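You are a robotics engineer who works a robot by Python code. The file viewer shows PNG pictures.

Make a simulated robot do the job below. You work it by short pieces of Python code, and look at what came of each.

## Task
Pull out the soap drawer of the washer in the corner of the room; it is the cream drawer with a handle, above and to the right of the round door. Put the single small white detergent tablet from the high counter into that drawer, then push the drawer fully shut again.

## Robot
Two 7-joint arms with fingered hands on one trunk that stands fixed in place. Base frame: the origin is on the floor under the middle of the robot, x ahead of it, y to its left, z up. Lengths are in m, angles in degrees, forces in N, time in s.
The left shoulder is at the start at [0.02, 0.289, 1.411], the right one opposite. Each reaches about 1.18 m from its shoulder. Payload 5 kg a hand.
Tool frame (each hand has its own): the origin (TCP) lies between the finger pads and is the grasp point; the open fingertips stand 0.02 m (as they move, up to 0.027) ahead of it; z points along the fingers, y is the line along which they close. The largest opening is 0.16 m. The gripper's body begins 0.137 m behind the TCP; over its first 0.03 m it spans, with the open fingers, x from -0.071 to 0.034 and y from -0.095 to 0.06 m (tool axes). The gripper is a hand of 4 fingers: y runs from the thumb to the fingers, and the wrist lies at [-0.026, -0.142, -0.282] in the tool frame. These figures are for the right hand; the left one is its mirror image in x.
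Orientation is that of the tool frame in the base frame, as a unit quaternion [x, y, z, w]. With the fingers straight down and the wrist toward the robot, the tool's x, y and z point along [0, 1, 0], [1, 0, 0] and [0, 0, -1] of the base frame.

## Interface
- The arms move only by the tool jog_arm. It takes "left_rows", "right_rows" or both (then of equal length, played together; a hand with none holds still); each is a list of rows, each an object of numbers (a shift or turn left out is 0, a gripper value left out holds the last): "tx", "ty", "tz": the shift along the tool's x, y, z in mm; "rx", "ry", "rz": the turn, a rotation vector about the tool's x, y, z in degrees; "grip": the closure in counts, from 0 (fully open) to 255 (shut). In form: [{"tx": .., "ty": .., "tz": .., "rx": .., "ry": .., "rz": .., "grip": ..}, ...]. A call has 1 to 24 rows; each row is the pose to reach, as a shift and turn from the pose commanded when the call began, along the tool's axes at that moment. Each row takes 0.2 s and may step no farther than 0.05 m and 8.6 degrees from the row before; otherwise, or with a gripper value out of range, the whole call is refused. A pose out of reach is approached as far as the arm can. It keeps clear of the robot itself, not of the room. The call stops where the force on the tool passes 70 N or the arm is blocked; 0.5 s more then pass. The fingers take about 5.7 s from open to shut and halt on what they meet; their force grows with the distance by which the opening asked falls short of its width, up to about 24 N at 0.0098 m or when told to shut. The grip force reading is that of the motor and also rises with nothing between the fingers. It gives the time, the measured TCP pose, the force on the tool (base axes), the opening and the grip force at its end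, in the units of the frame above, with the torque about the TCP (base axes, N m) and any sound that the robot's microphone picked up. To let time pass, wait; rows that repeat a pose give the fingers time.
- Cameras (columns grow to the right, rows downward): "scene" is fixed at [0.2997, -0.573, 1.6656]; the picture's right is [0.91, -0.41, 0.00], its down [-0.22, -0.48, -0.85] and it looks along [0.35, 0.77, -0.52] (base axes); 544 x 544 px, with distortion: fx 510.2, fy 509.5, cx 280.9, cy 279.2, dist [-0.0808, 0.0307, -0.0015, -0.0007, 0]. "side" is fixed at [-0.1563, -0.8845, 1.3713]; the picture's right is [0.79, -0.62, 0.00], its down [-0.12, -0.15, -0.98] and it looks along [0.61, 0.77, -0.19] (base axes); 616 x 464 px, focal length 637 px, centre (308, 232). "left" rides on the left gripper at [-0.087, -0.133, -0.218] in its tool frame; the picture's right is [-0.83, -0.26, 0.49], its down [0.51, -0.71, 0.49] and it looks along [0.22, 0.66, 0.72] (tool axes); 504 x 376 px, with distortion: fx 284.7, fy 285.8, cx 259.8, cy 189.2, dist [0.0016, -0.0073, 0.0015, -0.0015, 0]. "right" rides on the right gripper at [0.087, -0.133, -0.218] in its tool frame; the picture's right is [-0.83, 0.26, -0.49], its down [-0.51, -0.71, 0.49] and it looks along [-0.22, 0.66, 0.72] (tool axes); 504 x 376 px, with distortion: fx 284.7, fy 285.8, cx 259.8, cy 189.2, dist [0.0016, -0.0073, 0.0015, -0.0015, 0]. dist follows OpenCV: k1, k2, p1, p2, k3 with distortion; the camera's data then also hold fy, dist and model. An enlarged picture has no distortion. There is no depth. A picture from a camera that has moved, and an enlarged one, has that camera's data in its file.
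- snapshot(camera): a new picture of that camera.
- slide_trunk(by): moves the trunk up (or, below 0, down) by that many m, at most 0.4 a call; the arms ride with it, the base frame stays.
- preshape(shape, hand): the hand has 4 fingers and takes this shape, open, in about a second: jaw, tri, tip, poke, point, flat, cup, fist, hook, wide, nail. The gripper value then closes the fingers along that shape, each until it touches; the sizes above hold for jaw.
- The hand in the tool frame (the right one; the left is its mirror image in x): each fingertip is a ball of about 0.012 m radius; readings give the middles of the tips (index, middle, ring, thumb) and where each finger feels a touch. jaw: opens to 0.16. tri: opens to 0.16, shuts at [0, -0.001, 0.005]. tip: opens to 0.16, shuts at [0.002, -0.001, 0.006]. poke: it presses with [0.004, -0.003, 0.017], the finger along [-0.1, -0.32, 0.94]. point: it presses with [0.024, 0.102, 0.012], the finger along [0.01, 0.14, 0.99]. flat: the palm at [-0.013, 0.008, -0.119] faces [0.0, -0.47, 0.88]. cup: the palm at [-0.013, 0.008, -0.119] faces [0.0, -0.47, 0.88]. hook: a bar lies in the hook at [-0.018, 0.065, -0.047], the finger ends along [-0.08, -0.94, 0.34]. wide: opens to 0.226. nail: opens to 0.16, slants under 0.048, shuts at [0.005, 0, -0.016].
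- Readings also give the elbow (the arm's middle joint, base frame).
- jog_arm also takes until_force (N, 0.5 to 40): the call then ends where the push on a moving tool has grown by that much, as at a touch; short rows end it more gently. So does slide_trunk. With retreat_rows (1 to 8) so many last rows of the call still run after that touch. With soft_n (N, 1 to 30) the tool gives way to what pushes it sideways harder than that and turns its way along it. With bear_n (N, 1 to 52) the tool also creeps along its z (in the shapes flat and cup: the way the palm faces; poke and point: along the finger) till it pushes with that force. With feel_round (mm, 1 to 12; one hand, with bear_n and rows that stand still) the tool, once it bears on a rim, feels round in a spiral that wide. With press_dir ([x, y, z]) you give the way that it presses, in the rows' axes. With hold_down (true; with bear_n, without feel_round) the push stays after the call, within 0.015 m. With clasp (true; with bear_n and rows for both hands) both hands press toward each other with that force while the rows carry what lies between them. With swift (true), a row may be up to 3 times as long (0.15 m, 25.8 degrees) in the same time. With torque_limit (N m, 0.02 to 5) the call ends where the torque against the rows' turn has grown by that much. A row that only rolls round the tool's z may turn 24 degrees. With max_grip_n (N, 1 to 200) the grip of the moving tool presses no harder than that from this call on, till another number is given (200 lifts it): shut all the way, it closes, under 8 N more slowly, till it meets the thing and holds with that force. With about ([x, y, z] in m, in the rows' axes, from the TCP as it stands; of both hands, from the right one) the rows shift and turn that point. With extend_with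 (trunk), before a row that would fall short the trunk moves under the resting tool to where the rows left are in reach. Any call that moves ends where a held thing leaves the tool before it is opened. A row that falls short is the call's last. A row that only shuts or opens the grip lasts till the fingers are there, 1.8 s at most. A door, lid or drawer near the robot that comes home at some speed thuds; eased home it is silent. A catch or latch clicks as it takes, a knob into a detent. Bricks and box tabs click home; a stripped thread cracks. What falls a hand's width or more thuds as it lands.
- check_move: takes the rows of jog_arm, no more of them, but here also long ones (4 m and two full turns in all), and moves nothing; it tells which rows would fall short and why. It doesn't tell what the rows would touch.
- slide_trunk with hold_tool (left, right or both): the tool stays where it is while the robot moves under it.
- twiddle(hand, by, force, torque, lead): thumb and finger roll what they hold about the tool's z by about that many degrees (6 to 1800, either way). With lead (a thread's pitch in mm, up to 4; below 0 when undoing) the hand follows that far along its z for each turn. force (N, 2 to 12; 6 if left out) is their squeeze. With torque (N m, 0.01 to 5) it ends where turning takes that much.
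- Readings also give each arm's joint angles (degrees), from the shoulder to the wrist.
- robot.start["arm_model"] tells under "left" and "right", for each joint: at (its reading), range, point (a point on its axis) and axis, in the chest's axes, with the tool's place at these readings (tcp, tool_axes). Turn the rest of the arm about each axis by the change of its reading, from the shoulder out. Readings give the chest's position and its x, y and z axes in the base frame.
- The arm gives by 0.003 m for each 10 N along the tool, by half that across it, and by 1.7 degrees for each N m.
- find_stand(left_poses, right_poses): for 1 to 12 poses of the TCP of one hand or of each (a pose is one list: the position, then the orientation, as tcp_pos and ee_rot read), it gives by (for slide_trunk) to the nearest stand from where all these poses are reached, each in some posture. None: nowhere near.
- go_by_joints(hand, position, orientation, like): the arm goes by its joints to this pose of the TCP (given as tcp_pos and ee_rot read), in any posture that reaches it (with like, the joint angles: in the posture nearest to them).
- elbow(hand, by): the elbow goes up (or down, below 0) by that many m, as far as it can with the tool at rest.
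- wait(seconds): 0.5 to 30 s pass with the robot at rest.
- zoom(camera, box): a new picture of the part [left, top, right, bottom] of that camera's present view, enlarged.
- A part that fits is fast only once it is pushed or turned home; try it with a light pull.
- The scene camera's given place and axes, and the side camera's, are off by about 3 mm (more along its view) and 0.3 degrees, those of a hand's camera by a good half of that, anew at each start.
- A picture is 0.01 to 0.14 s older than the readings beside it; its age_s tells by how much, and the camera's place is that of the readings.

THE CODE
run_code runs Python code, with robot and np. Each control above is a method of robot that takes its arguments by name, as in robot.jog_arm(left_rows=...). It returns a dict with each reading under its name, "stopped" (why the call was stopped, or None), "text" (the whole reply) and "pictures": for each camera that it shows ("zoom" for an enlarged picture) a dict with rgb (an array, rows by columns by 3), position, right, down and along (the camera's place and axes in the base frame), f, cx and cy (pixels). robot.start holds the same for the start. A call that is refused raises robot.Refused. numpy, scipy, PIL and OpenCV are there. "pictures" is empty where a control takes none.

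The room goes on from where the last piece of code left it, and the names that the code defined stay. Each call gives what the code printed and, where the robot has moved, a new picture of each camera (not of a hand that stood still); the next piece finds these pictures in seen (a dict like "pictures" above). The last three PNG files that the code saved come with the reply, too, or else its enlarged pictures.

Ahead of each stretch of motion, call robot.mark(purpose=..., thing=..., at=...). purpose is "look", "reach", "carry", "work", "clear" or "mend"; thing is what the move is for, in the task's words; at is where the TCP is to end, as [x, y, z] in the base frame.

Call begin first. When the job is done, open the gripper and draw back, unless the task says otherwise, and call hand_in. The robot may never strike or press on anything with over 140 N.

Request:
begin()

```text
The code runs in /workdir/runs/start0.
t: 0.0
left_tcp_pos: [0.6068, 0.4702, 1.3752]
left_ee_rot: [0.708, 0.707, -0.002, 0.0]
left_contact_force: [-0.1, 0.1, 0.6]
left_wrist_torque: [-0.02, -0.02, -0.02]
left_gripper_width: 0.1597
left_finger_force: 0.0
left_shape: jaw
left_fingertips: [[-0.0113, 0.0911, 0.0055], [0.0199, 0.0915, 0.006], [0.0482, 0.0933, 0.0003], [-0.0002, -0.0934, 0.0029]]
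left_joint angles: [154.9, -17.8, -48.4, 111.5, -107.1, 52.4, 102.1]
left_elbow: [0.2236, 0.1786, 1.7913]
right_tcp_pos: [0.7121, -0.1792, 1.4119]
right_ee_rot: [0.708, 0.707, 0.0, -0.001]
right_contact_force: [0.6, -0.3, 0.3]
right_wrist_torque: [-0.03, 0.0, -0.03]
right_gripper_width: 0.1599
right_finger_force: 0.0
right_shape: jaw
right_fingertips: [[0.0112, 0.0907, 0.0049], [-0.0189, 0.0925, 0.0062], [-0.0483, 0.0932, 0.0002], [-0.0001, -0.0932, 0.0032]]
right_joint angles: [164.9, -3.8, 7.0, 98.2, -6.5, -29.5, 13.0]
right_elbow: [0.1703, -0.2555, 1.8332]
trunk travel left (down, up): [-0.413, 0.277]
chest position: [0.0109, 0.0008, 1.4104]
chest axes: [[1.0, -0.0002, -0.0066], [0.0002, 1.0, -0.0009], [0.0066, 0.0009, 1.0]]
at 0 s; pictures: scene, right, left, side
```

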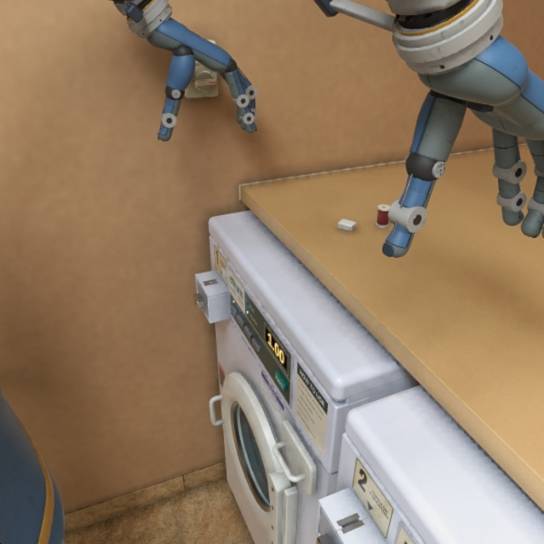

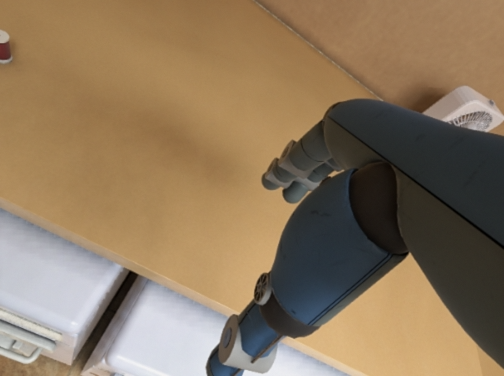

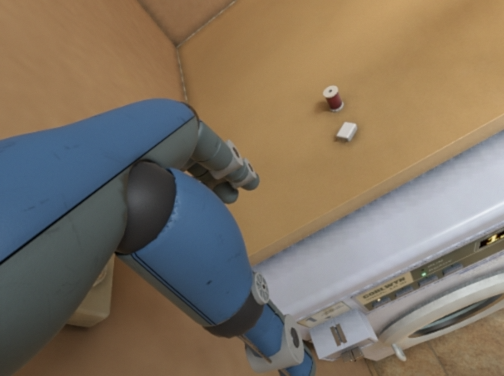

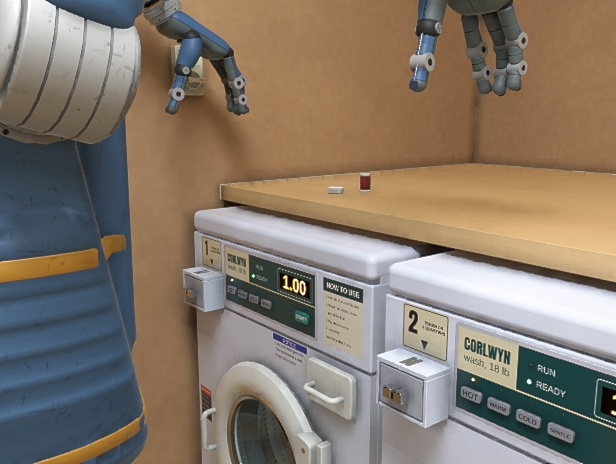

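```python
import json
print(robot.start.keys())
print(robot.start['arm_model'])
for k,v in robot.start['pictures'].items():
    print(k,{a:(b if a!='rgb' else b.shape) for a,b in v.items()})
z1=robot.zoom(camera='side',box=[280,335,390,445])
z2=robot.zoom(camera='scene',box=[240,400,350,510])
z3=robot.zoom(camera='scene',box=[315,180,405,270])
print({a:(b if a!='rgb' else b.shape) for a,b in z1['pictures']['zoom'].items()})
```

```text
dict_keys(['stopped', 'text', 't', 'left_tcp_pos', 'left_ee_rot', 'left_contact_force', 'left_wrist_torque', 'left_gripper_width', 'left_finger_force', 'left_shape', 'left_fingertips', 'left_joint angles', 'left_elbow', 'right_tcp_pos', 'right_ee_rot', 'right_contact_force', 'right_wrist_torque', 'right_gripper_width', 'right_finger_force', 'right_shape', 'right_fingertips', 'right_joint angles', 'right_elbow', 'trunk travel left (down, up)', 'chest position', 'chest axes', 'pictures', 'arm_model'])
{'left': {'at': [154.9, -17.81, -48.37, 111.5, -107.13, 52.37, 102.06], 'range': [[-66.0, 170.0], [-23.0, 147.0], [-147.0, 147.0], [2.0, 144.0], [-164.0, 164.0], [-115.0, 115.0], [-172.0, 172.0]], 'point': [[0.0107, 0.2069, 0.0012], [0.0107, 0.2878, 0.0013], [0.0641, 0.2466, 0.1173], [0.2129, 0.1753, 0.3855], [0.3013, 0.2767, 0.3621], [0.4429, 0.4942, 0.255], [0.4765, 0.4942, 0.2114]], 'axis': [[0.0, -1.0, -0.0009], [-0.9084, -0.0004, 0.4182], [-0.3981, 0.3067, -0.8645], [-0.594, 0.632, 0.4977], [-0.5045, -0.7746, 0.3815], [-0.7738, 0.2096, -0.5977], [-0.6113, -0.0003, 0.7914]], 'slides': [False, False, False, False, False, False, False], 'tcp': [0.5887, 0.4679, -0.0253], 'tool_axes': [[0.0003, 1.0, 0.0006], [0.9999, -0.0003, 0.012], [0.012, 0.0006, -0.9999]]}, 'right': {'at': [164.87, -3.83, 6.98, 98.16, -6.5, -29.53, 12.96], 'range': [[-66.0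, 170.0], [-23.0, 147.0], [-147.0, 147.0], [2.0, 144.0], [-164.0, 164.0], [-115.0, 115.0], [-172.0, 172.0]], 'point': [[0.0107, -0.2095, 0.0008], [0.0107, -0.2904, 0.0007], [0.0448, -0.2815, 0.1302], [0.1575, -0.2567, 0.4232], [0.2914, -0.2392, 0.4029], [0.5474, -0.2081, 0.2921], [0.581, -0.2081, 0.2485]], 'axis': [[0.0, -1.0, -0.0009], [0.967, 0.0002, -0.2546], [0.254, 0.0658, 0.9649], [-0.1344, 0.9904, -0.0322], [0.912, 0.1109, -0.3948], [0.1774, -0.9747, 0.136], [0.6113, 0.0009, -0.7914]], 'slides': [False, False, False, False, False, False, False], 'tcp': [0.6932, -0.1814, 0.0119], 'tool_axes': [[0.0001, 1.0, 0.0012], [0.9999, -0.0001, 0.012], [0.012, 0.0012, -0.9999]]}}
scene {'position': array([ 0.2997, -0.573 ,  1.6656]), 'right': array([ 0.9101, -0.4144,  0.    ]), 'down': array([-0.2175, -0.4776, -0.8512]), 'along': array([ 0.3527,  0.7747, -0.5248]), 'f': 510.2, 'cx': 280.9, 'cy': 279.2, 'fy': 509.5, 'dist': array([-0.0808,  0.0307, -0.0015, -0.0007,  0.    ]), 'model': 'radial', 'age_s': 0.035, 'rgb': (544, 544, 3)}
right {'position': array([ 0.5826, -0.0917,  1.6314]), 'right': array([ 0.2601, -0.8334,  0.4877]), 'down': array([-0.7103, -0.5073, -0.488 ]), 'along': array([ 0.654 , -0.2195, -0.7239]), 'f': 284.7, 'cx': 259.8, 'cy': 189.2, 'fy': 285.8, 'dist': array([ 0.0016, -0.0073,  0.0015, -0.0015,  0.    ]), 'model': 'radial', 'age_s': 0.03, 'rgb': (376, 504, 3)}
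left {'position': array([0.4742, 0.3831, 1.5939]), 'right': array([-0.2591, -0.8355, -0.4844]), 'down': array([-0.7096,  0.505 , -0.4915]), 'along': array([ 0.6553,  0.2164, -0.7237]), 'f': 284.7, 'cx': 259.8, 'cy': 189.2, 'fy': 285.8, 'dist': array([ 0.0016, -0.0073,  0.0015, -0.0015,  0.    ]), 'model': 'radial', 'age_s': 0.028, 'rgb': (376, 504, 3)}
side {'position': array([-0.1563, -0.8845,  1.3713]), 'right': array([ 0.7854, -0.619 ,  0.    ]), 'down': array([-0.119 , -0.1511, -0.9813]), 'along': array([ 0.6074,  0.7707, -0.1923]), 'f': 637.4, 'cx': 308.0, 'cy': 232.0, 'age_s': 0.048, 'rgb': (464, 616, 3)}
{'position': array([-0.1563, -0.8845,  1.3713]), 'right': array([ 0.7854, -0.619 ,  0.    ]), 'down': array([-0.119 , -0.1511, -0.9813]), 'along': array([ 0.6074,  0.7707, -0.1923]), 'f': 2688.7, 'cx': 194.1, 'cy': -434.5, 'age_s': 0.048, 'rgb': (464, 616, 3)}
at 0 s; pictures: 002_zoom.png, 003_zoom.png, 004_zoom.png
```

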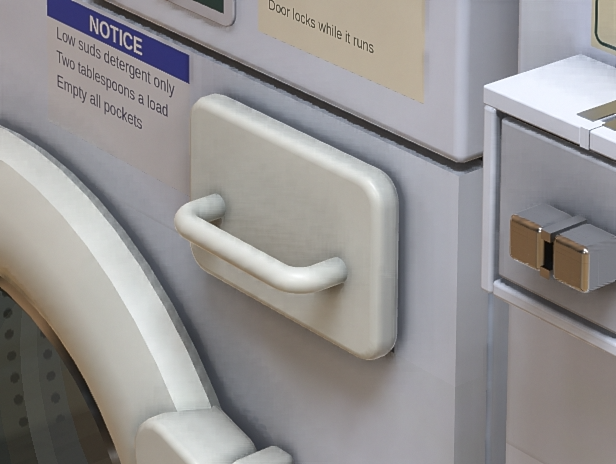

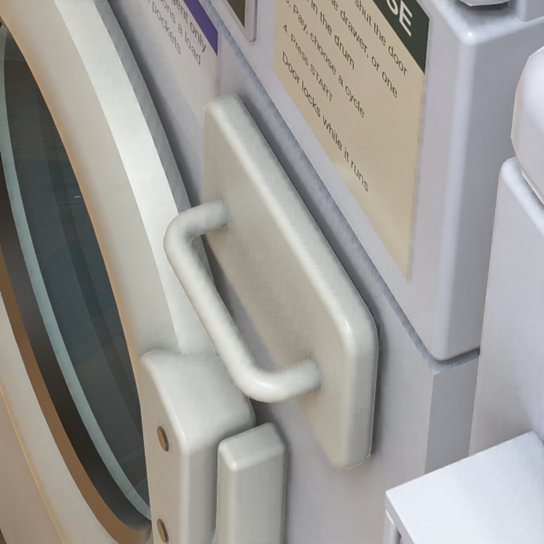

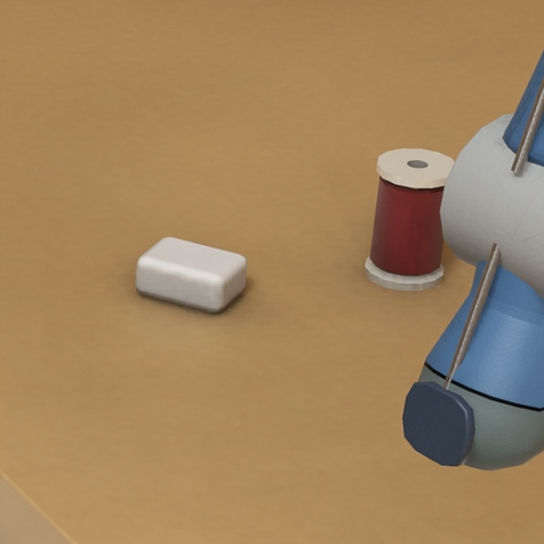

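```python
import cv2
from PIL import Image
from scipy.spatial.transform import Rotation as R
def ray(p,u,v):
    f=p['f'];fy=p.get('fy',f)
    if 'dist' in p:
        K=np.array([[f,0,p['cx']],[0,fy,p['cy']],[0,0,1]])
        x,y=cv2.undistortPoints(np.array([[[u,v]]],float),K,np.array(p['dist']))[0,0]
    else:
        x=(u-p['cx'])/f;y=(v-p['cy'])/fy
    d=np.array(p['right'])*x+np.array(p['down'])*y+np.array(p['along'])
    return np.array(p['position']),d/np.linalg.norm(d)
def tri(*rs):
    A=np.zeros((3,3));b=np.zeros(3)
    for o,d in rs:
        M=np.eye(3)-np.outer(d,d);A+=M;b+=M@o
    x=np.linalg.solve(A,b)
    return x,[float(np.linalg.norm(np.cross(x-o,d))) for o,d in rs]
def proj(p,X):
    d=np.array(X)-p['position']
    x,y,z=d@p['right'],d@p['down'],d@p['along']
    x/=z;y/=z
    if 'dist' in p:
        k1,k2,p1,p2,k3=p['dist'];r2=x*x+y*y
        c=1+k1*r2+k2*r2*r2
        x,y=x*c+2*p1*x*y+p2*(r2+2*x*x),y*c+p1*(r2+2*y*y)+2*p2*x*y
    return np.array([p['cx']+p['f']*x,p['cy']+p.get('fy',p['f'])*y])
def onplane(r,ax,val):
    o,d=r;return o+d*(val-o[ax])/d[ax]
np.set_printoptions(precision=4,suppress=True)
A=z1['pictures']['zoom'];B=z2['pictures']['zoom'];C=z3['pictures']['zoom']
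for n,a,b in [('far root',(217,207),(219,214)),('near root',(338,270),(311,375)),('far bend',(187,219),(178,238)),('near bend',(290,279),(256,385)),('top far',(207,98),(218,100)),('bottom near',(374,359),(347,467))]:
    print(n,*tri(ray(A,*a),ray(B,*b)))
z4=robot.zoom(camera='side',box=[305,150,395,218])
z5=robot.zoom(camera='left',box=[295,78,395,153])
z6=robot.zoom(camera='right',box=[0,276,133,376])
```

```text
far root [0.608  0.0755 0.8139] [0.005508469363255809, 0.005508469363255921]
near root [ 0.6074 -0.0146  0.8151] [0.005363227406152829, 0.005363227406152845]
far bend [0.5856 0.0701 0.8159] [0.005083917215806015, 0.005083917215805892]
near bend [ 0.5845 -0.0087  0.8149] [0.004446574715513258, 0.004446574715513091]
top far [0.616  0.0939 0.8625] [0.005749061283500736, 0.0057490612835005206]
bottom near [ 0.6149 -0.033   0.7754] [0.004531639429654821, 0.0045316394296547975]
at 0 s; pictures: 005_zoom.png, 006_zoom.png, 007_zoom.png
```

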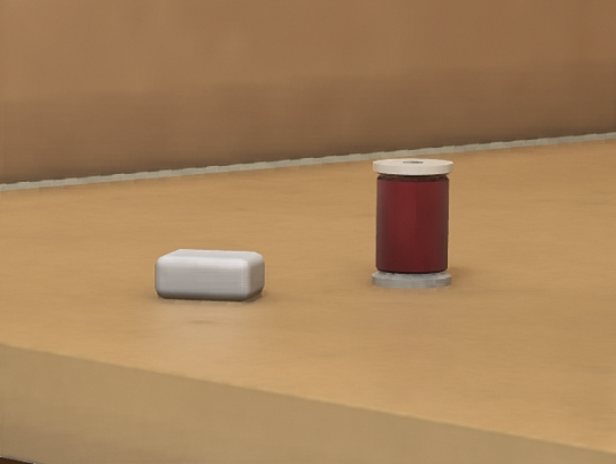

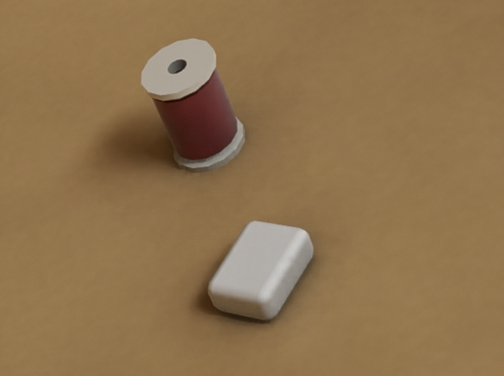

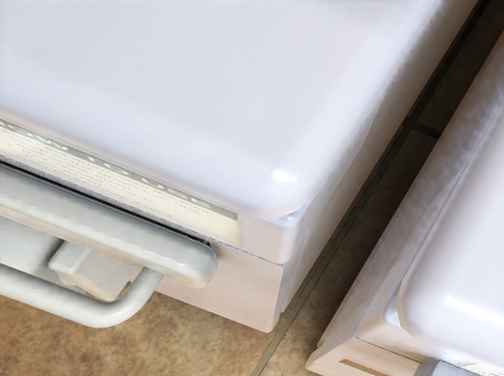

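```python
D=z4['pictures']['zoom'];E=z5['pictures']['zoom'];F=z6['pictures']['zoom']
print('spool',tri(ray(C,417,164),ray(D,412,162),ray(E,177,67)))
print('spool',tri(ray(C,417,164),ray(E,177,67)),tri(ray(D,412,162),ray(E,177,67)))
print('tab',tri(ray(C,193,258),ray(D,211,255),ray(E,259,261)))
print('bend',tri(ray(A,290,279),ray(B,256,385),ray(F,110,314)))
print('bend',tri(ray(A,290,279),ray(F,110,314)),tri(ray(B,256,385),ray(F,110,314)))
z7=robot.zoom(camera='right',box=[0,10,100,85])
z8=robot.zoom(camera='scene',box=[180,170,350,340])
z9=robot.zoom(camera='side',box=[160,170,360,320])
```

```text
spool (array([0.9502, 0.2893, 1.2068]), [0.00309561298672557, 0.002022248425818345, 0.0019481236941127549])
spool (array([0.9483, 0.2897, 1.2081]), [0.0021743587864516663, 0.0021743587864519235]) (array([0.9531, 0.289 , 1.2064]), [0.0004979243917498569, 0.0004979243917498281])
tab (array([0.8653, 0.3052, 1.1771]), [0.00298185934800826, 0.0027401454013403674, 0.0006878810189131701])
bend (array([ 0.5907, -0.0017,  0.8081]), [0.004125420785156419, 0.006531084809831922, 0.0029121104885935713])
bend (array([ 0.5944, -0.002 ,  0.808 ]), [0.0010750744849818278, 0.0010750744849817502]) (array([0.59  , 0.0015, 0.8022]), [0.004309047243246962, 0.0043090472432470465])
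at 0 s; pictures: 008_zoom.png, 009_zoom.png, 010_zoom.png
```

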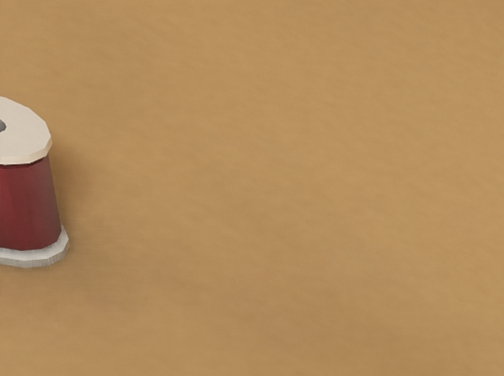

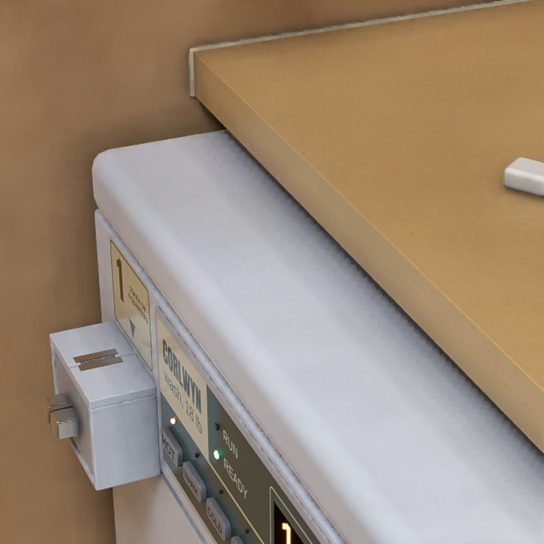

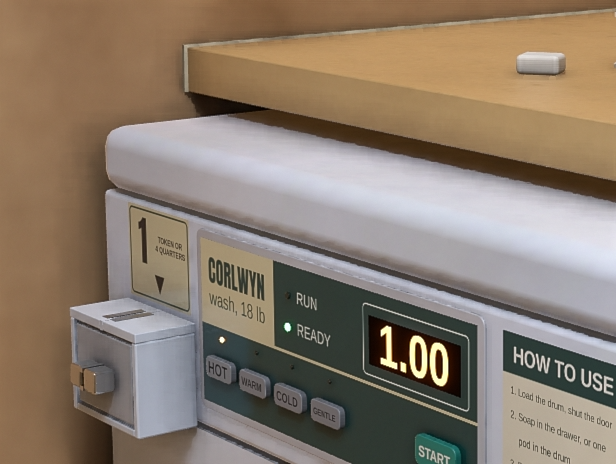

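```python
z10=robot.zoom(camera='left',box=[290,266,436,376])
z11=robot.zoom(camera='scene',box=[284,374,454,544])
z12=robot.zoom(camera='side',box=[340,300,520,436])
```

```text
at 0 s; pictures: 011_zoom.png, 012_zoom.png, 013_zoom.png
```

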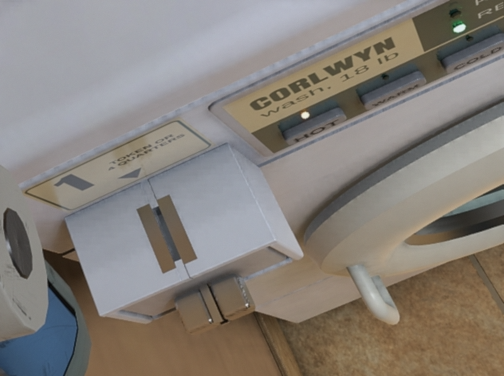

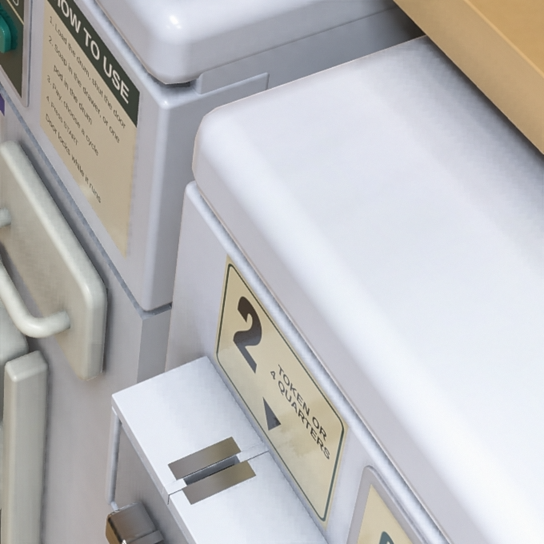

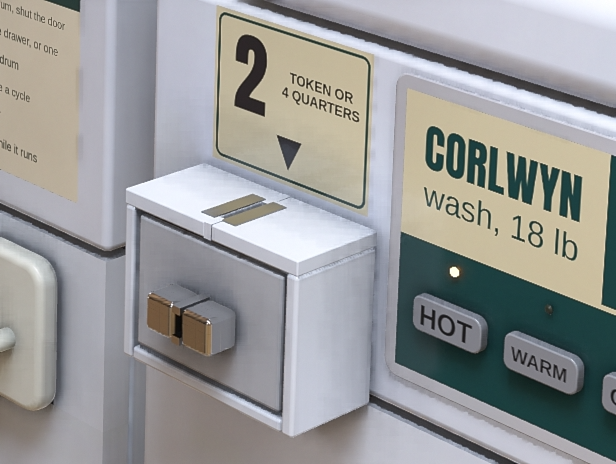

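```python
from scipy.optimize import least_squares
G,H,I,J,K_,L=[z['pictures']['zoom'] for z in (z7,z8,z9,z10,z11,z12)]
obs={
'spool':[('scene',C,417,164),('side',D,412,162),('left',E,177,67),('right',G,-6,125)],
'tab':[('scene',C,193,258),('side',D,211,255),('left',E,259,261)],
'nearbend':[('side',A,290,279),('scene',B,256,385),('right',F,110,314)],
'farbend':[('side',A,187,219),('scene',B,178,238)],
'farroot':[('side',A,217,207),('scene',B,219,214)],
'nearroot':[('side',A,338,270),('scene',B,311,375)],
'led':[('scene',H,172.5,421),('side',I,222,339.5),('left',J,305,115)],
'gled':[('scene',H,216.5,454.5),('side',I,287.5,327),('left',J,459.5,28)],
'cb1near':[('scene',H,89,400),('side',I,135,336),('left',J,276,243)],
'cb1far':[('scene',H,50,334),('side',I,70,307),('left',J,100,316)],
'counter':[('scene',H,195,52),('side',I,189,47)],
'cb2far':[('scene',K_,112,395),('side',L,126,189)],
'cb2farroot':[('scene',K_,207,356),('side',L,205,164)],
'tri2':[('scene',K_,270,430),('side',L,288.5,170)],
'how':[('scene',B,409,281),('side',A,423,104)],
}
cams=['scene','side','left','right']
def corr(p,x):
    q=dict(p);Rm=R.from_rotvec(x[3:6]).as_matrix()
    q['position']=p['position']+x[:3]
    for k in('right','down','along'):q[k]=Rm@p[k]
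    return q
names=list(obs)
X0=np.concatenate([np.zeros(24)]+[tri(*[ray(p,u,v) for c,p,u,v in obs[n]])[0] for n in names])
def res(x):
    r=[]
    for i,c in enumerate(cams):
        s=1 if i<2 else .6
        r+=list(x[6*i:6*i+3]/(.003*s))+list(x[6*i+3:6*i+6]/(np.radians(.3)*s))
    for j,n in enumerate(names):
        for c,p,u,v in obs[n]:
            i=cams.index(c)
            sg=4 if n in('nearbend','farbend','farroot','nearroot','tab') else 1.5
            if p is G: sg=4
            r+=list((proj(corr(p,x[6*i:6*i+6]),x[24+3*j:27+3*j])-[u,v])/sg)
    return np.array(r)
s=least_squares(res,X0,x_scale=.003)
CX={c:s.x[6*i:6*i+6] for i,c in enumerate(cams)}
print(s.cost,CX)
for j,n in enumerate(names):print(n,s.x[24+3*j:27+3*j])
Ec=corr(E,CX['left']);Cc=corr(C,CX['scene']);Dc=corr(D,CX['side'])
zt=s.x[24+3+2]
for uv in [(252,222),(306,230),(265,302),(209,290)]:print(onplane(ray(Ec,*uv),2,zt-.001))
for uv in [(167,238),(246,256),(220,280),(138,261)]:print(onplane(ray(Cc,*uv),2,zt-.001))
```

```text
5.37486992659655 {'scene': array([ 0.001 ,  0.0003,  0.0006, -0.0025, -0.0079,  0.0015]), 'side': array([-0.0002, -0.0004,  0.0006,  0.0054,  0.0026,  0.001 ]), 'left': array([ 0.0006,  0.0002, -0.0001,  0.0008, -0.0009, -0.001 ]), 'right': array([-0.0009, -0.0002, -0.0004, -0.0008,  0.0022,  0.0005])}
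spool [0.9501 0.2896 1.2103]
tab [0.8653 0.3056 1.1805]
nearbend [ 0.5904 -0.003   0.8128]
farbend [0.5901 0.0747 0.8154]
farroot [0.6127 0.0805 0.8133]
nearroot [ 0.6125 -0.0097  0.8138]
led [0.6295 0.4186 0.9616]
gled [0.6295 0.323  0.9917]
cb1near [0.5768 0.4661 0.9645]
cb1far [0.5774 0.576  0.9656]
counter [0.7375 0.6397 1.167 ]
cb2far [ 0.56   -0.1574  0.9635]
cb2farroot [ 0.6156 -0.1574  0.963 ]
tri2 [ 0.6161 -0.2128  0.9765]
how [ 0.6331 -0.0448  0.9012]
[0.8847 0.2988 1.1795]
[0.8661 0.2857 1.1795]
[0.8457 0.3133 1.1795]
[0.8658 0.3267 1.1795]
[0.8668 0.3267 1.1795]
[0.8859 0.3011 1.1795]
[0.8662 0.2872 1.1795]
[0.8466 0.3134 1.1795]
at 0 s; pictures: none, as the robot has not moved
```

```python
Ac=corr(A,CX['side']);Bc=corr(B,CX['scene']);Fc=corr(F,CX['right'])
# bar centre line: points along the straight part
def barfit(x):
    r=[]
    for p,uvs in [(Ac,[(210,238),(260,266)]),(Bc,[(198,285),(228,343)]),(Fc,[(20,285),(70,305)])]:
        a=proj(p,[x[0],0.0,x[1]]);b=proj(p,[x[0],0.07,x[1]]);n=np.array([-(b-a)[1],(b-a)[0]]);n/=np.linalg.norm(n)
        r+=[(np.array(uv)-a)@n for uv in uvs]
    return r
sb=least_squares(barfit,[.588,.813]);print(sb.x,sb.fun)
ims=[]
for p in(Ac,Bc,Fc):
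    im=np.ascontiguousarray(p['rgb']).copy()
    def ln(a,b,c=(255,0,0)):cv2.line(im,tuple(int(v) for v in proj(p,a)),tuple(int(v) for v in proj(p,b)),c,1)
    bx,bz=sb.x
    ln([bx,-.01,bz],[bx,.08,bz]);ln([bx,-.01,bz],[.615,-.01,bz]);ln([bx,.08,bz],[.615,.08,bz])
    for xx in(.615,.633):
        cs=[[xx,-.04,.763],[xx,.11,.763],[xx,.11,.863],[xx,-.04,.863]]
        for i in range(4):ln(cs[i],cs[(i+1)%4],(0,0,255))
    ims.append(cv2.copyMakeBorder(im,0,544-im.shape[0],0,0,0))
Image.fromarray(np.hstack(ims)).save('ov.png')
P0=robot.start['pictures']
for c,uv in [('side',(145,420)),('side',(135,350)),('side',(128,200)),('scene',(62,510)),('scene',(30,440))]:
    o,d=ray(P0[c],*uv);t=-(o[:2]@d[:2])/(d[:2]@d[:2]);print(c,uv,o+t*d)
```

```text
[0.5887 0.8127] [ 0.5461 -0.1251  0.2348 -1.1616  0.9941 -0.3372]
side (145, 420) [ 0.1829 -0.0768  0.9314]
side (135, 350) [ 0.1758 -0.0719  1.0376]
side (128, 200) [ 0.1772 -0.0728  1.2495]
scene (62, 510) [0.1748 0.0359 0.901 ]
scene (30, 440) [0.1697 0.0362 1.0769]
at 0 s; pictures: ov.png
```

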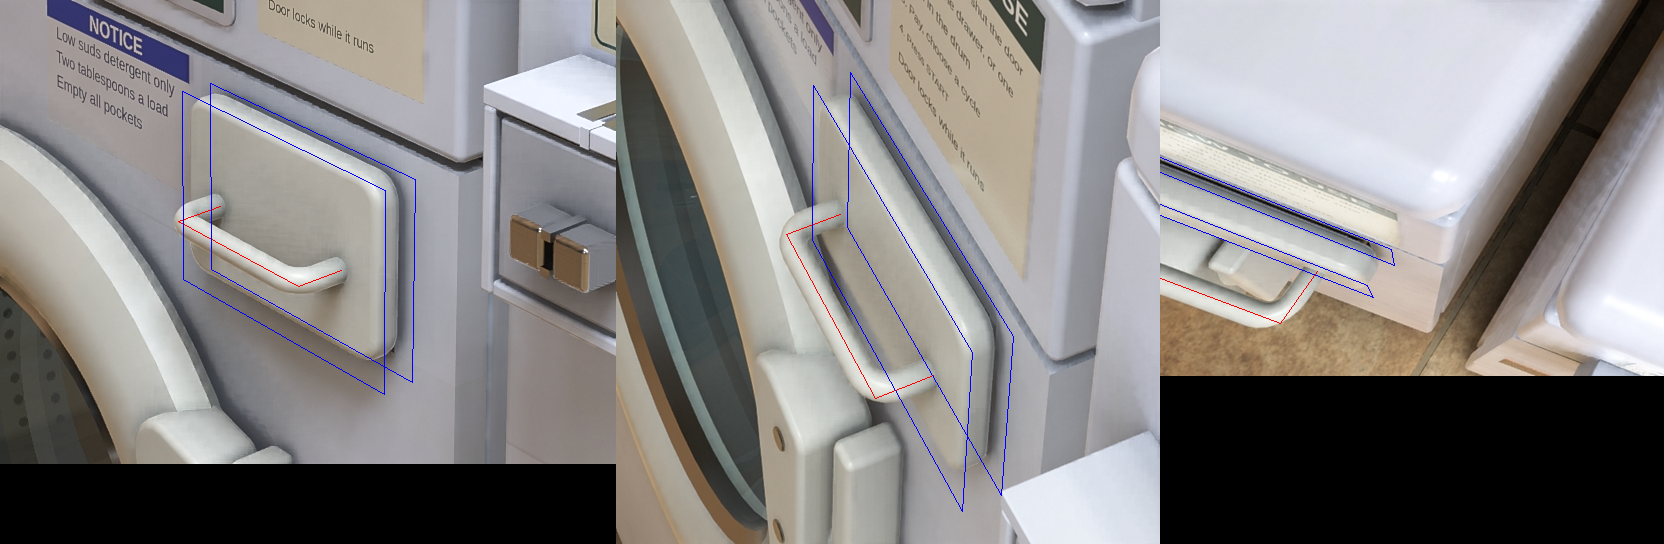

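```python
print('hinge',tri(ray(Ac,146,421),ray(Bc,143,357)),tri(ray(Ac,273,447),ray(Bc,270,423)))
AM=robot.start['arm_model']
CH=np.array(robot.start['chest position']);CA=np.array(robot.start['chest axes']).T
def fk(h,q,dz=0,full=False):
    m=AM[h];Rm=np.eye(3);t=np.zeros(3);pts=[];axs=[]
    for i in range(7):
        p=np.array(m['point'][i]);a=np.array(m['axis'][i]);a=a/np.linalg.norm(a)
        pts.append(Rm@p+t);axs.append(Rm@a)
        Ri=R.from_rotvec(a*np.radians(q[i]-m['at'][i])).as_matrix()
        t=t+Rm@(p-Ri@p);Rm=Rm@Ri
    o=CH+[0,0,dz]
    P=o+CA@(Rm@np.array(m['tcp'])+t);Rt=CA@Rm@np.array(m['tool_axes']).T
    if full:return P,Rt,[o+CA@p for p in pts],[CA@a for a in axs]
    return P,Rt
def ik(h,P,Rt,q0,dz=0,it=60):
    q=np.array(q0,float);rg=np.array(AM[h]['range'])
    for _ in range(it):
        p,r,pts,axs=fk(h,q,dz,True)
        e=np.r_[P-p,.3*R.from_matrix(Rt@r.T).as_rotvec()]
        if np.linalg.norm(e)<1e-4:break
        Jm=np.array([np.r_[np.cross(a,p-x),.3*a] for x,a in zip(pts,axs)]).T
        free=np.ones(7)
        for k in range(3):
            Jf=Jm*free
            dq=np.degrees(Jf.T@np.linalg.solve(Jf@Jf.T+1e-4*np.eye(6),e))
            bad=((q<=rg[:,0]+2.01)&(dq<0))|((q>=rg[:,1]-2.01)&(dq>0))
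            if not bad.any():break
            free[bad]=0
        dq*=min(1,15/np.abs(dq).max())
        q=np.clip(q+dq,rg[:,0]+2,rg[:,1]-2)
    return q,np.linalg.norm(e)
for h in('left','right'):
    o=fk(h,AM[h]['at'],full=True);print(o[0],o[2][3],o[2][5])
def frame(z,y):
    z=np.array(z,float);z/=np.linalg.norm(z);y=np.array(y,float);y-=z*(y@z);y/=np.linalg.norm(y)
    return np.c_[np.cross(y,z),y,z]
def ori(pitch,yaw,roll=0):
    # pitch: degrees below horizontal; yaw: heading; roll 0: fingers above/ahead of the thumb
    p=np.radians(pitch)
    return R.from_euler('z',yaw,degrees=True).as_matrix()@frame([np.cos(p),0,-np.sin(p)],[np.sin(p),0,np.cos(p)])@R.from_euler('z',roll,degrees=True).as_matrix()
from scipy.spatial.transform import Slerp
def simline(h,q,P1,R1,dz0=0,dz1=None,n=20):
    if dz1 is None:dz1=dz0
    P0_,R0=fk(h,q,dz0);sl=Slerp([0,1],R.from_matrix([R0,R1]));em=0
    for t in np.linspace(0,1,n+1)[1:]:
        q,e=ik(h,P0_+(P1-P0_)*t,sl(t).as_matrix(),q,dz0+(dz1-dz0)*t);em=max(em,e)
    return q,em
HB=np.array([.5887,.035,.8127])
for dz in(0,-.2):
  for pitch,yaw,roll in[(0,0,0),(15,0,0),(30,0,0),(45,0,0),(15,25,0),(30,25,0),(15,0,180),(15,25,180)]:
    q,e0=simline('right',AM['right']['at'],np.array([.52,-.15,1.15]),ori(60,yaw,roll/2),0,dz)
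    q,e=simline('right',q,HB,ori(pitch,yaw,roll),dz)
    q2,e2=simline('right',q,HB-[.13,0,0],ori(pitch,yaw,roll),dz)
    o=fk('right',q2,dz,True)
    print(dz,pitch,yaw,roll,q.round(),round(max(e0,e),3),q2.round(),round(e2,3),o[2][3],o[2][5])
```

```text
hinge (array([0.5885, 0.1085, 0.696 ]), [0.0009416665932267038, 0.0009416665932265846]) (array([0.6292, 0.0571, 0.6897]), [0.0003189569182291042, 0.00031895691822932744])
[0.5995 0.4686 1.3808] [0.2264 0.1764 1.7943] [0.4556 0.4951 1.662 ]
[ 0.7041 -0.1807  1.4179] [ 0.1711 -0.2556  1.8328] [ 0.5602 -0.2071  1.6991]
0 0 0 0 [  26.  -21.  -23.   11. -162. -113.  162.] 0.125 [  11.  -21. -145.    4.  -46. -113.  160.] 0.081 [ 0.1327 -0.1479  1.0005] [0.2037 0.0036 0.6216]
0 15 0 0 [  64.  -21.   11.   74. -162. -113.  168.] 0.102 [  69.  -21.   17.   90. -162. -113.  165.] 0.168 [ 0.3949 -0.12    1.2296] [0.2406 0.005  0.8661]
0 30 0 0 [  71.  -21.   17.   86. -162. -113.  164.] 0.064 [  72.  -21.   20.   98. -162. -113.  164.] 0.102 [ 0.4044 -0.1183  1.2524] [0.214  0.0054 0.9059]
0 45 0 0 [  77.  -21.   19.   93. -162. -105.  163.] 0.064 [  74.  -21.   22.  104. -162. -113.  163.] 0.037 [ 0.4086 -0.1174  1.264 ] [0.1902 0.0012 0.9326]
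0 15 25 0 [   5.   14.  126.   69. -140.   55.  -25.] 0.073 [  -7.   18.  124.   80. -142.   59.  -31.] 0.0 [-0.0103 -0.4004  0.9779] [ 0.1896 -0.1196  0.7481]
0 30 25 0 [  -6.   11.  142.   87. -144.   25.  -30.] 0.068 [ -20.   14.  141.   96. -147.   30.  -34.] 0.0 [-0.1003 -0.3784  0.9889] [ 0.184  -0.1223  0.8304]
0 15 0 180 [ 91. -21.  28.  98.  42.  58. 153.] 0.093 [ 84. -21.  33. 108.  38.  76. 157.] 0.0 [ 0.427  -0.1116  1.3399] [0.2233 0.0614 1.0234]
0 15 25 180 [   2.   12.  145.  102. -162.  -54.  170.] 0.108 [ -12.   16.  145.  113. -162.  -50.  170.] 0.121 [-0.0441 -0.3952  0.9804] [ 0.2839 -0.1423  0.9731]
code7:30: RuntimeWarning: divide by zero encountered in scalar divide
  dq*=min(1,15/np.abs(dq).max())
-0.2 0 0 0 [  96.  -21.   19.  104. -162. -113.  170.] 0.173 [ 104.  -21.   25.  123. -162. -113.  170.] 0.24 [ 0.4298 -0.116   1.2775] [ 0.2791 -0.0436  0.8985]
-0.2 15 0 0 [  97.  -21.   23.  109. -162. -113.  163.] 0.106 [ 103.  -21.   30.  125. -158. -113.  164.] 0.174 [ 0.4288 -0.1135  1.2767] [ 0.2492 -0.0237  0.9144]
-0.2 30 0 0 [  99.  -21.   26.  114. -157. -113.  164.] 0.047 [ 104.  -21.   34.  128. -152. -113.  166.] 0.109 [ 0.4273 -0.1115  1.2805] [ 0.221  -0.0148  0.9346]
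-0.2 45 0 0 [  96.  -10.   38.  118. -162. -112.  151.] 0.047 [ 103.  -21.   38.  130. -146. -113.  166.] 0.044 [ 0.4268 -0.1095  1.2786] [ 0.1961 -0.0026  0.9516]
-0.2 15 25 0 [   1.   22.  131.  105. -118.   34.  -51.] 0.112 [ -11.   26.  127.  115. -123.   40.  -56.] 0.0 [-0.0359 -0.463   0.8017] [ 0.1896 -0.1197  0.7482]
-0.2 30 25 0 [  -3.   18.  145.  108. -162.    7.   -7.] 0.092 [-25.  14. 144. 127. -88.  13. -98.] 0.048 [-0.1409 -0.3777  0.8026] [ 0.1841 -0.1223  0.8303]
-0.2 15 0 180 [121. -21.  38. 116.  57.  51. 152.] 0.081 [114. -21.  49. 127.  56.  71. 159.] 0.0 [ 0.4035 -0.1051  1.3571] [0.2233 0.0614 1.0233]
-0.2 15 25 180 [126. -21.  26. 124.  18.  40. 166.] 0.039 [122. -21.  37. 138.  28.  60. 161.] 0.0 [ 0.3853 -0.11    1.4027] [ 0.2342 -0.0405  1.0233]
at 0 s; pictures: none, as the robot has not moved
```

```python
import time
def pose(P,Rt):return [float(v) for v in np.r_[P,R.from_matrix(Rt).as_quat()]]
ST=dict(robot.start)
def cur(h):return np.array(ST[h+'_tcp_pos']),R.from_quat(ST[h+'_ee_rot']).as_matrix()
def row(P0,R0,P,Rt,g=None):
    t=R0.T@(np.array(P)-P0)*1000;r=np.degrees(R.from_matrix(R0.T@Rt).as_rotvec())
    d=dict(zip(['tx','ty','tz','rx','ry','rz'],[float(v) for v in np.r_[t,r]]))
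    if g is not None:d['grip']=float(g)
    return d
t0=time.time()
for pitch,yaw,roll in[(10,0,180),(20,0,180),(10,20,180),(20,20,180),(10,30,180),(20,0,0),(20,20,0),(20,35,0)]:
    out=[]
    for pull in(.10,.15):
        r=robot.find_stand(right_poses=[pose(HB,ori(pitch,yaw,roll)),pose(HB-[pull,0,0],ori(pitch,yaw,roll))])
        out.append(r['text'])
    print(pitch,yaw,roll,out,round(time.time()-t0))
```

```text
10 0 180 ['by: 0.0', 'by: 0.0'] 0
20 0 180 ['by: 0.0', 'by: 0.0'] 0
10 20 180 ['by: 0.0', 'by: 0.0'] 1
20 20 180 ['by: 0.0', 'by: 0.0'] 1
10 30 180 ['by: 0.0', 'by: 0.0'] 1
20 0 0 ['by: -0.1', 'by: -0.2'] 1
20 20 0 ['by: -0.1', 'by: -0.1'] 1
20 35 0 ['by: -0.1', 'by: -0.1'] 2
at 0 s; pictures: scene, side
```

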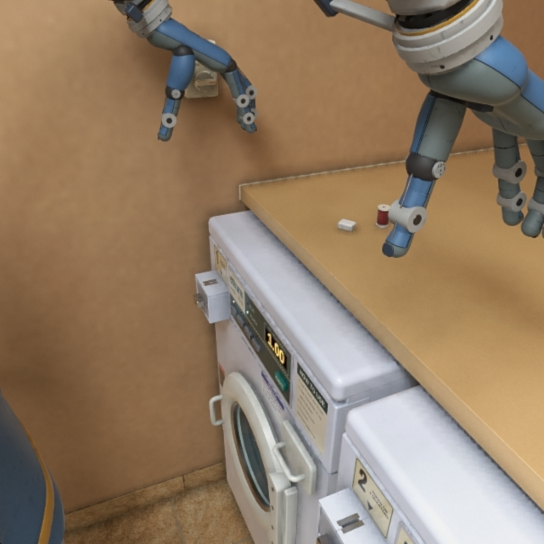

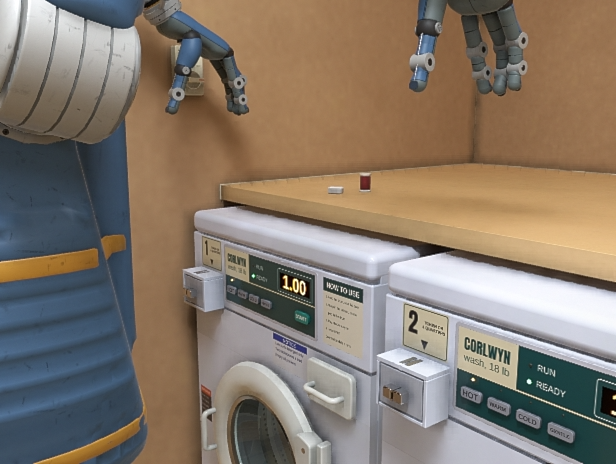

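```python
def chk(h,wps):
    P0_,R0=cur(h)
    return robot.check_move(**{h+'_rows':[row(P0_,R0,P,Rt) for P,Rt in wps]})
def bez(pts,t):
    pts=[np.array(p,float) for p in pts]
    while len(pts)>1:pts=[a+(b-a)*t for a,b in zip(pts,pts[1:])]
    return pts[0]
def simpath(h,q,wps,dz=0):
    em=0;qs=[]
    for P,Rt in wps:
        q,e=simline(h,q,P,Rt,dz,n=4);em=max(em,e);qs.append(q)
    return np.array(qs),em
PR,RR=cur('right')
for pitch,yaw,roll in[(12,0,180),(12,0,-180),(12,20,180),(12,20,-180),(20,10,180),(20,10,-180)]:
    wps=[(bez([PR,[.48,-.2,1.35],[.46,-.05,.95],HB-[.07,0,0]],t),ori(90+(pitch-90)*t,yaw*t,roll*t)) for t in np.linspace(0,1,15)[1:]]
    Rg=wps[-1][1]
    wps+=[(HB-[d,0,0],Rg) for d in(0,.05,.1,.13,.16)]
    r=chk('right',wps)
    qs,e=simpath('right',ST['right_joint angles'],wps)
    print(pitch,yaw,roll,r['text'],'\n',qs[[4,9,14,-1]].round(),e)
```

```text
12 0 180 right hand would fall short: row 5, 6, 7, 8, 9, 10, 11, 12, 13, 14, 15, 16, 17, 18, 19 (row 5: joint 1, 7 at its end (1 is at the shoulder); short by 0.01 m and 3.0 degrees; another posture of the arm reaches the last pose; with extend_with the robot looks for a place from which the rows are in reach)
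right fingertips at the last pose, as now bent (base frame): [[0.413, 0.022, 0.724], [0.414, 0.052, 0.722], [0.408, 0.081, 0.723], [0.449, 0.033, 0.904]] 
 [[168. -21.  34. 130. -70. -46. 170.]
 [141. -21.  16. 130.  -6.   2. 170.]
 [ 87. -17.  31.  97.  37.  65. 150.]
 [ 79. -21.  34. 109.  35.  85. 158.]] 0.19822799853612438
12 0 -180 right hand would fall short: row 14, 15, 16, 17, 18, 19 (row 14: joint 5, 7 at its end (1 is at the shoulder); short by 0.016 m and 131.0 degrees; another posture of the arm reaches the last pose; with extend_with the robot looks for a place from which the rows are in reach)
right fingertips at the last pose, as now bent (base frame): [[0.413, 0.022, 0.724], [0.414, 0.052, 0.722], [0.408, 0.081, 0.723], [0.449, 0.033, 0.904]] 
 [[ 152.   46.   30.  141. -140.  -20.   55.]
 [  98.   29.   50.  137. -162.  -53.   -3.]
 [  84.  -13.   35.   97. -145.  -68.  -35.]
 [  78.  -19.   35.  109. -146.  -86.  -24.]] 0.011813570758783507
12 20 180 right hand would fall short: row 6, 7, 8, 9, 10, 11, 12, 13, 14, 15, 16, 17, 18, 19 (row 6: joint 6, 7 at its end (1 is at the shoulder); short by 0.054 m and 12.0 degrees; another posture of the arm reaches the last pose; with extend_with the robot looks for a place from which the rows are in reach)
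right fingertips at the last pose, as now bent (base frame): [[0.418, 0.018, 0.724], [0.408, 0.046, 0.722], [0.393, 0.071, 0.723], [0.448, 0.041, 0.904]] 
 [[ 116.   25.   75.  137. -110. -113.  170.]
 [  26.   26.  130.  132. -162. -113.  170.]
 [   0.   12.  145.  100. -162.  -46.  170.]
 [ -18.   17.  145.  112. -162.  -38.  170.]] 0.16076418089755265
12 20 -180 every row is in reach
right fingertips at the last pose, as now bent (base frame): [[0.418, 0.018, 0.724], [0.408, 0.046, 0.722], [0.393, 0.071, 0.723], [0.448, 0.041, 0.904]] 
 [[ 153.   48.   28.  138. -129.  -12.   37.]
 [ 102.   34.   45.  136. -162.  -36.  -17.]
 [  94.  -21.   19.  105. -162.  -55.  -21.]
 [  84.  -21.   24.  117. -161.  -78.  -23.]] 0.03801742964208238
20 10 180 right hand would fall short: row 6, 7, 8, 9, 10, 11, 12, 13, 14, 15, 16, 17, 18, 19 (row 6: joint 1, 2, 7 at its end (1 is at the shoulder); short by 0.048 m and 12.0 degrees; another posture of the arm reaches the last pose; with extend_with the robot looks for a place from which the rows are in reach)
right fingertips at the last pose, as now bent (base frame): [[0.403, 0.018, 0.727], [0.399, 0.047, 0.725], [0.388, 0.075, 0.726], [0.461, 0.039, 0.9]] 
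 [[168. -18.  34. 133. -75. -44. 170.]
 [142. -21.  17. 126. -15.  -6. 170.]
 [ 93. -15.  29. 102.  36.  51. 145.]
 [ 88. -21.  32. 115.  34.  71. 155.]] 0.1661136322312469
20 10 -180 right hand would fall short: row 14, 15, 16, 17, 18, 19 (row 14: joint 5, 7 at its end (1 is at the shoulder); short by 0.013 m and 105.0 degrees; another posture of the arm reaches the last pose; with extend_with the robot looks for a place from which the rows are in reach)
right fingertips at the last pose, as now bent (base frame): [[0.403, 0.018, 0.727], [0.399, 0.047, 0.725], [0.388, 0.075, 0.726], [0.461, 0.039, 0.9]] 
 [[ 154.   45.   27.  137. -127.  -13.   41.]
 [ 111.   24.   39.  135. -162.  -34.    4.]
 [  96.  -19.   26.  102. -144.  -49.  -30.]
 [  88.  -21.   31.  115. -146.  -70.  -24.]] 9.701251260611393e-05
at 0 s; pictures: scene, side
```

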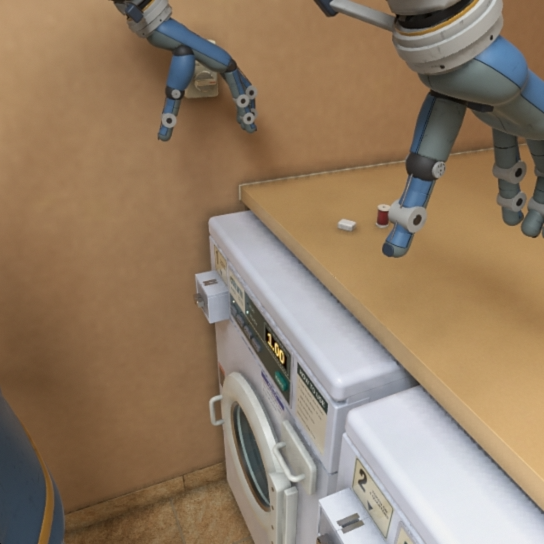

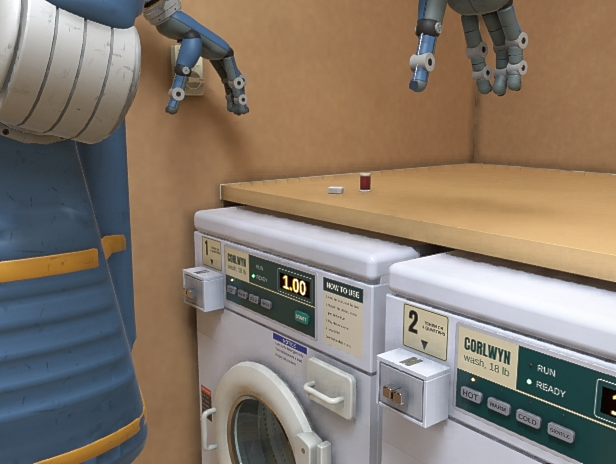

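```python
def rows(h,wps,base=None):
    P0_,R0=base if base is not None else cur(h)
    out=[];prev=np.zeros(3)
    for w in wps:
        d=row(P0_,R0,w[0],w[1],w[2] if len(w)>2 else None)
        r=np.array([d['rx'],d['ry'],d['rz']]);n=np.linalg.norm(r)
        if n>1:
            alt=r*(n-360)/n
            if np.linalg.norm(alt-prev)<np.linalg.norm(r-prev):r=alt
        d['rx'],d['ry'],d['rz']=map(float,r);prev=r;out.append(d)
    return out
def chk(h,wps):return robot.check_move(**{h+'_rows':rows(h,wps)})
for pitch,yaw,roll in[(12,0,-180),(12,20,-180),(20,10,-180),(20,20,-180),(15,30,-180)]:
    wps=[(bez([PR,[.48,-.2,1.35],[.46,-.05,.95],HB-[.07,0,0]],t),ori(90+(pitch-90)*t,yaw*t,roll*t)) for t in np.linspace(0,1,11)[1:]]
    Rg=wps[-1][1]
    ds=[0,.06,.1,.12,.14,.16,.18,.2,.22,.24,.26,.28,.3]
    wps+=[(HB-[d,0,0],Rg) for d in ds]
    r=chk('right',wps)
    print(pitch,yaw,roll,r['text'].split('\n')[0],'wrist',HB+Rg@[-.026,-.142,-.282])
print(list(zip(range(11,30),ds)))
zz=robot.zoom(camera='side',box=[0,164,400,464])
```

```text
12 0 -180 right hand would fall short: row 20, 21, 22, 23 (row 20: the arm would meet the robot's body; short by 0.016 m and 0.0 degrees; no clear posture reaches the last pose from here; it does with the tool turned by [-4.0, 21.0, -21.0] degrees about the base axes; with extend_with the robot looks for a place from which the rows are in reach) wrist [0.3424 0.061  1.0102]
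12 20 -180 right hand would fall short: row 10, 11, 12, 13, 14, 15, 16, 17, 18, 19, 20, 21, 22, 23 (row 10: joint 2, 7 at its end (1 is at the shoulder); short by 0.047 m and 22.0 degrees; no clear posture reaches the last pose from here; it does with the tool turned by [6.0, 2.0, 29.0] degrees about the base axes; with extend_with the robot looks for a place from which the rows are in reach) wrist [ 0.3483 -0.0248  1.0102]
20 10 -180 right hand would fall short: row 19, 20, 21, 22, 23 (row 19: the arm would meet the robot's body; short by 0.014 m and 0.0 degrees; no clear posture reaches the last pose from here; it does with the tool turned by [-10.0, -2.0, -28.0] degrees about the base axes; with extend_with the robot looks for a place from which the rows are in reach) wrist [0.371  0.023  1.0426]
20 20 -180 right hand would fall short: row 19, 20, 21, 22, 23 (row 19: the arm would meet the robot's body; short by 0.007 m and 0.0 degrees; no clear posture reaches the last pose from here; it does with the tool turned by [0.0, 22.0, 20.0] degrees about the base axes; with extend_with the robot looks for a place from which the rows are in reach) wrist [ 0.3764 -0.0146  1.0426]
15 30 -180 right hand would fall short: row 10, 11, 12, 13, 14, 15, 16, 17, 18, 19, 20, 21, 22, 23 (row 10: joint 2, 7 at its end (1 is at the shoulder); short by 0.043 m and 19.0 degrees; no clear posture reaches the last pose from here; it does with the tool turned by [3.0, 2.0, 14.0] degrees about the base axes; with extend_with the robot looks for a place from which the rows are in reach) wrist [ 0.3716 -0.0603  1.0228]
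[(11, 0), (12, 0.06), (13, 0.1), (14, 0.12), (15, 0.14), (16, 0.16), (17, 0.18), (18, 0.2), (19, 0.22), (20, 0.24), (21, 0.26), (22, 0.28), (23, 0.3)]
at 0 s; pictures: scene, side, 043_zoom.png
```

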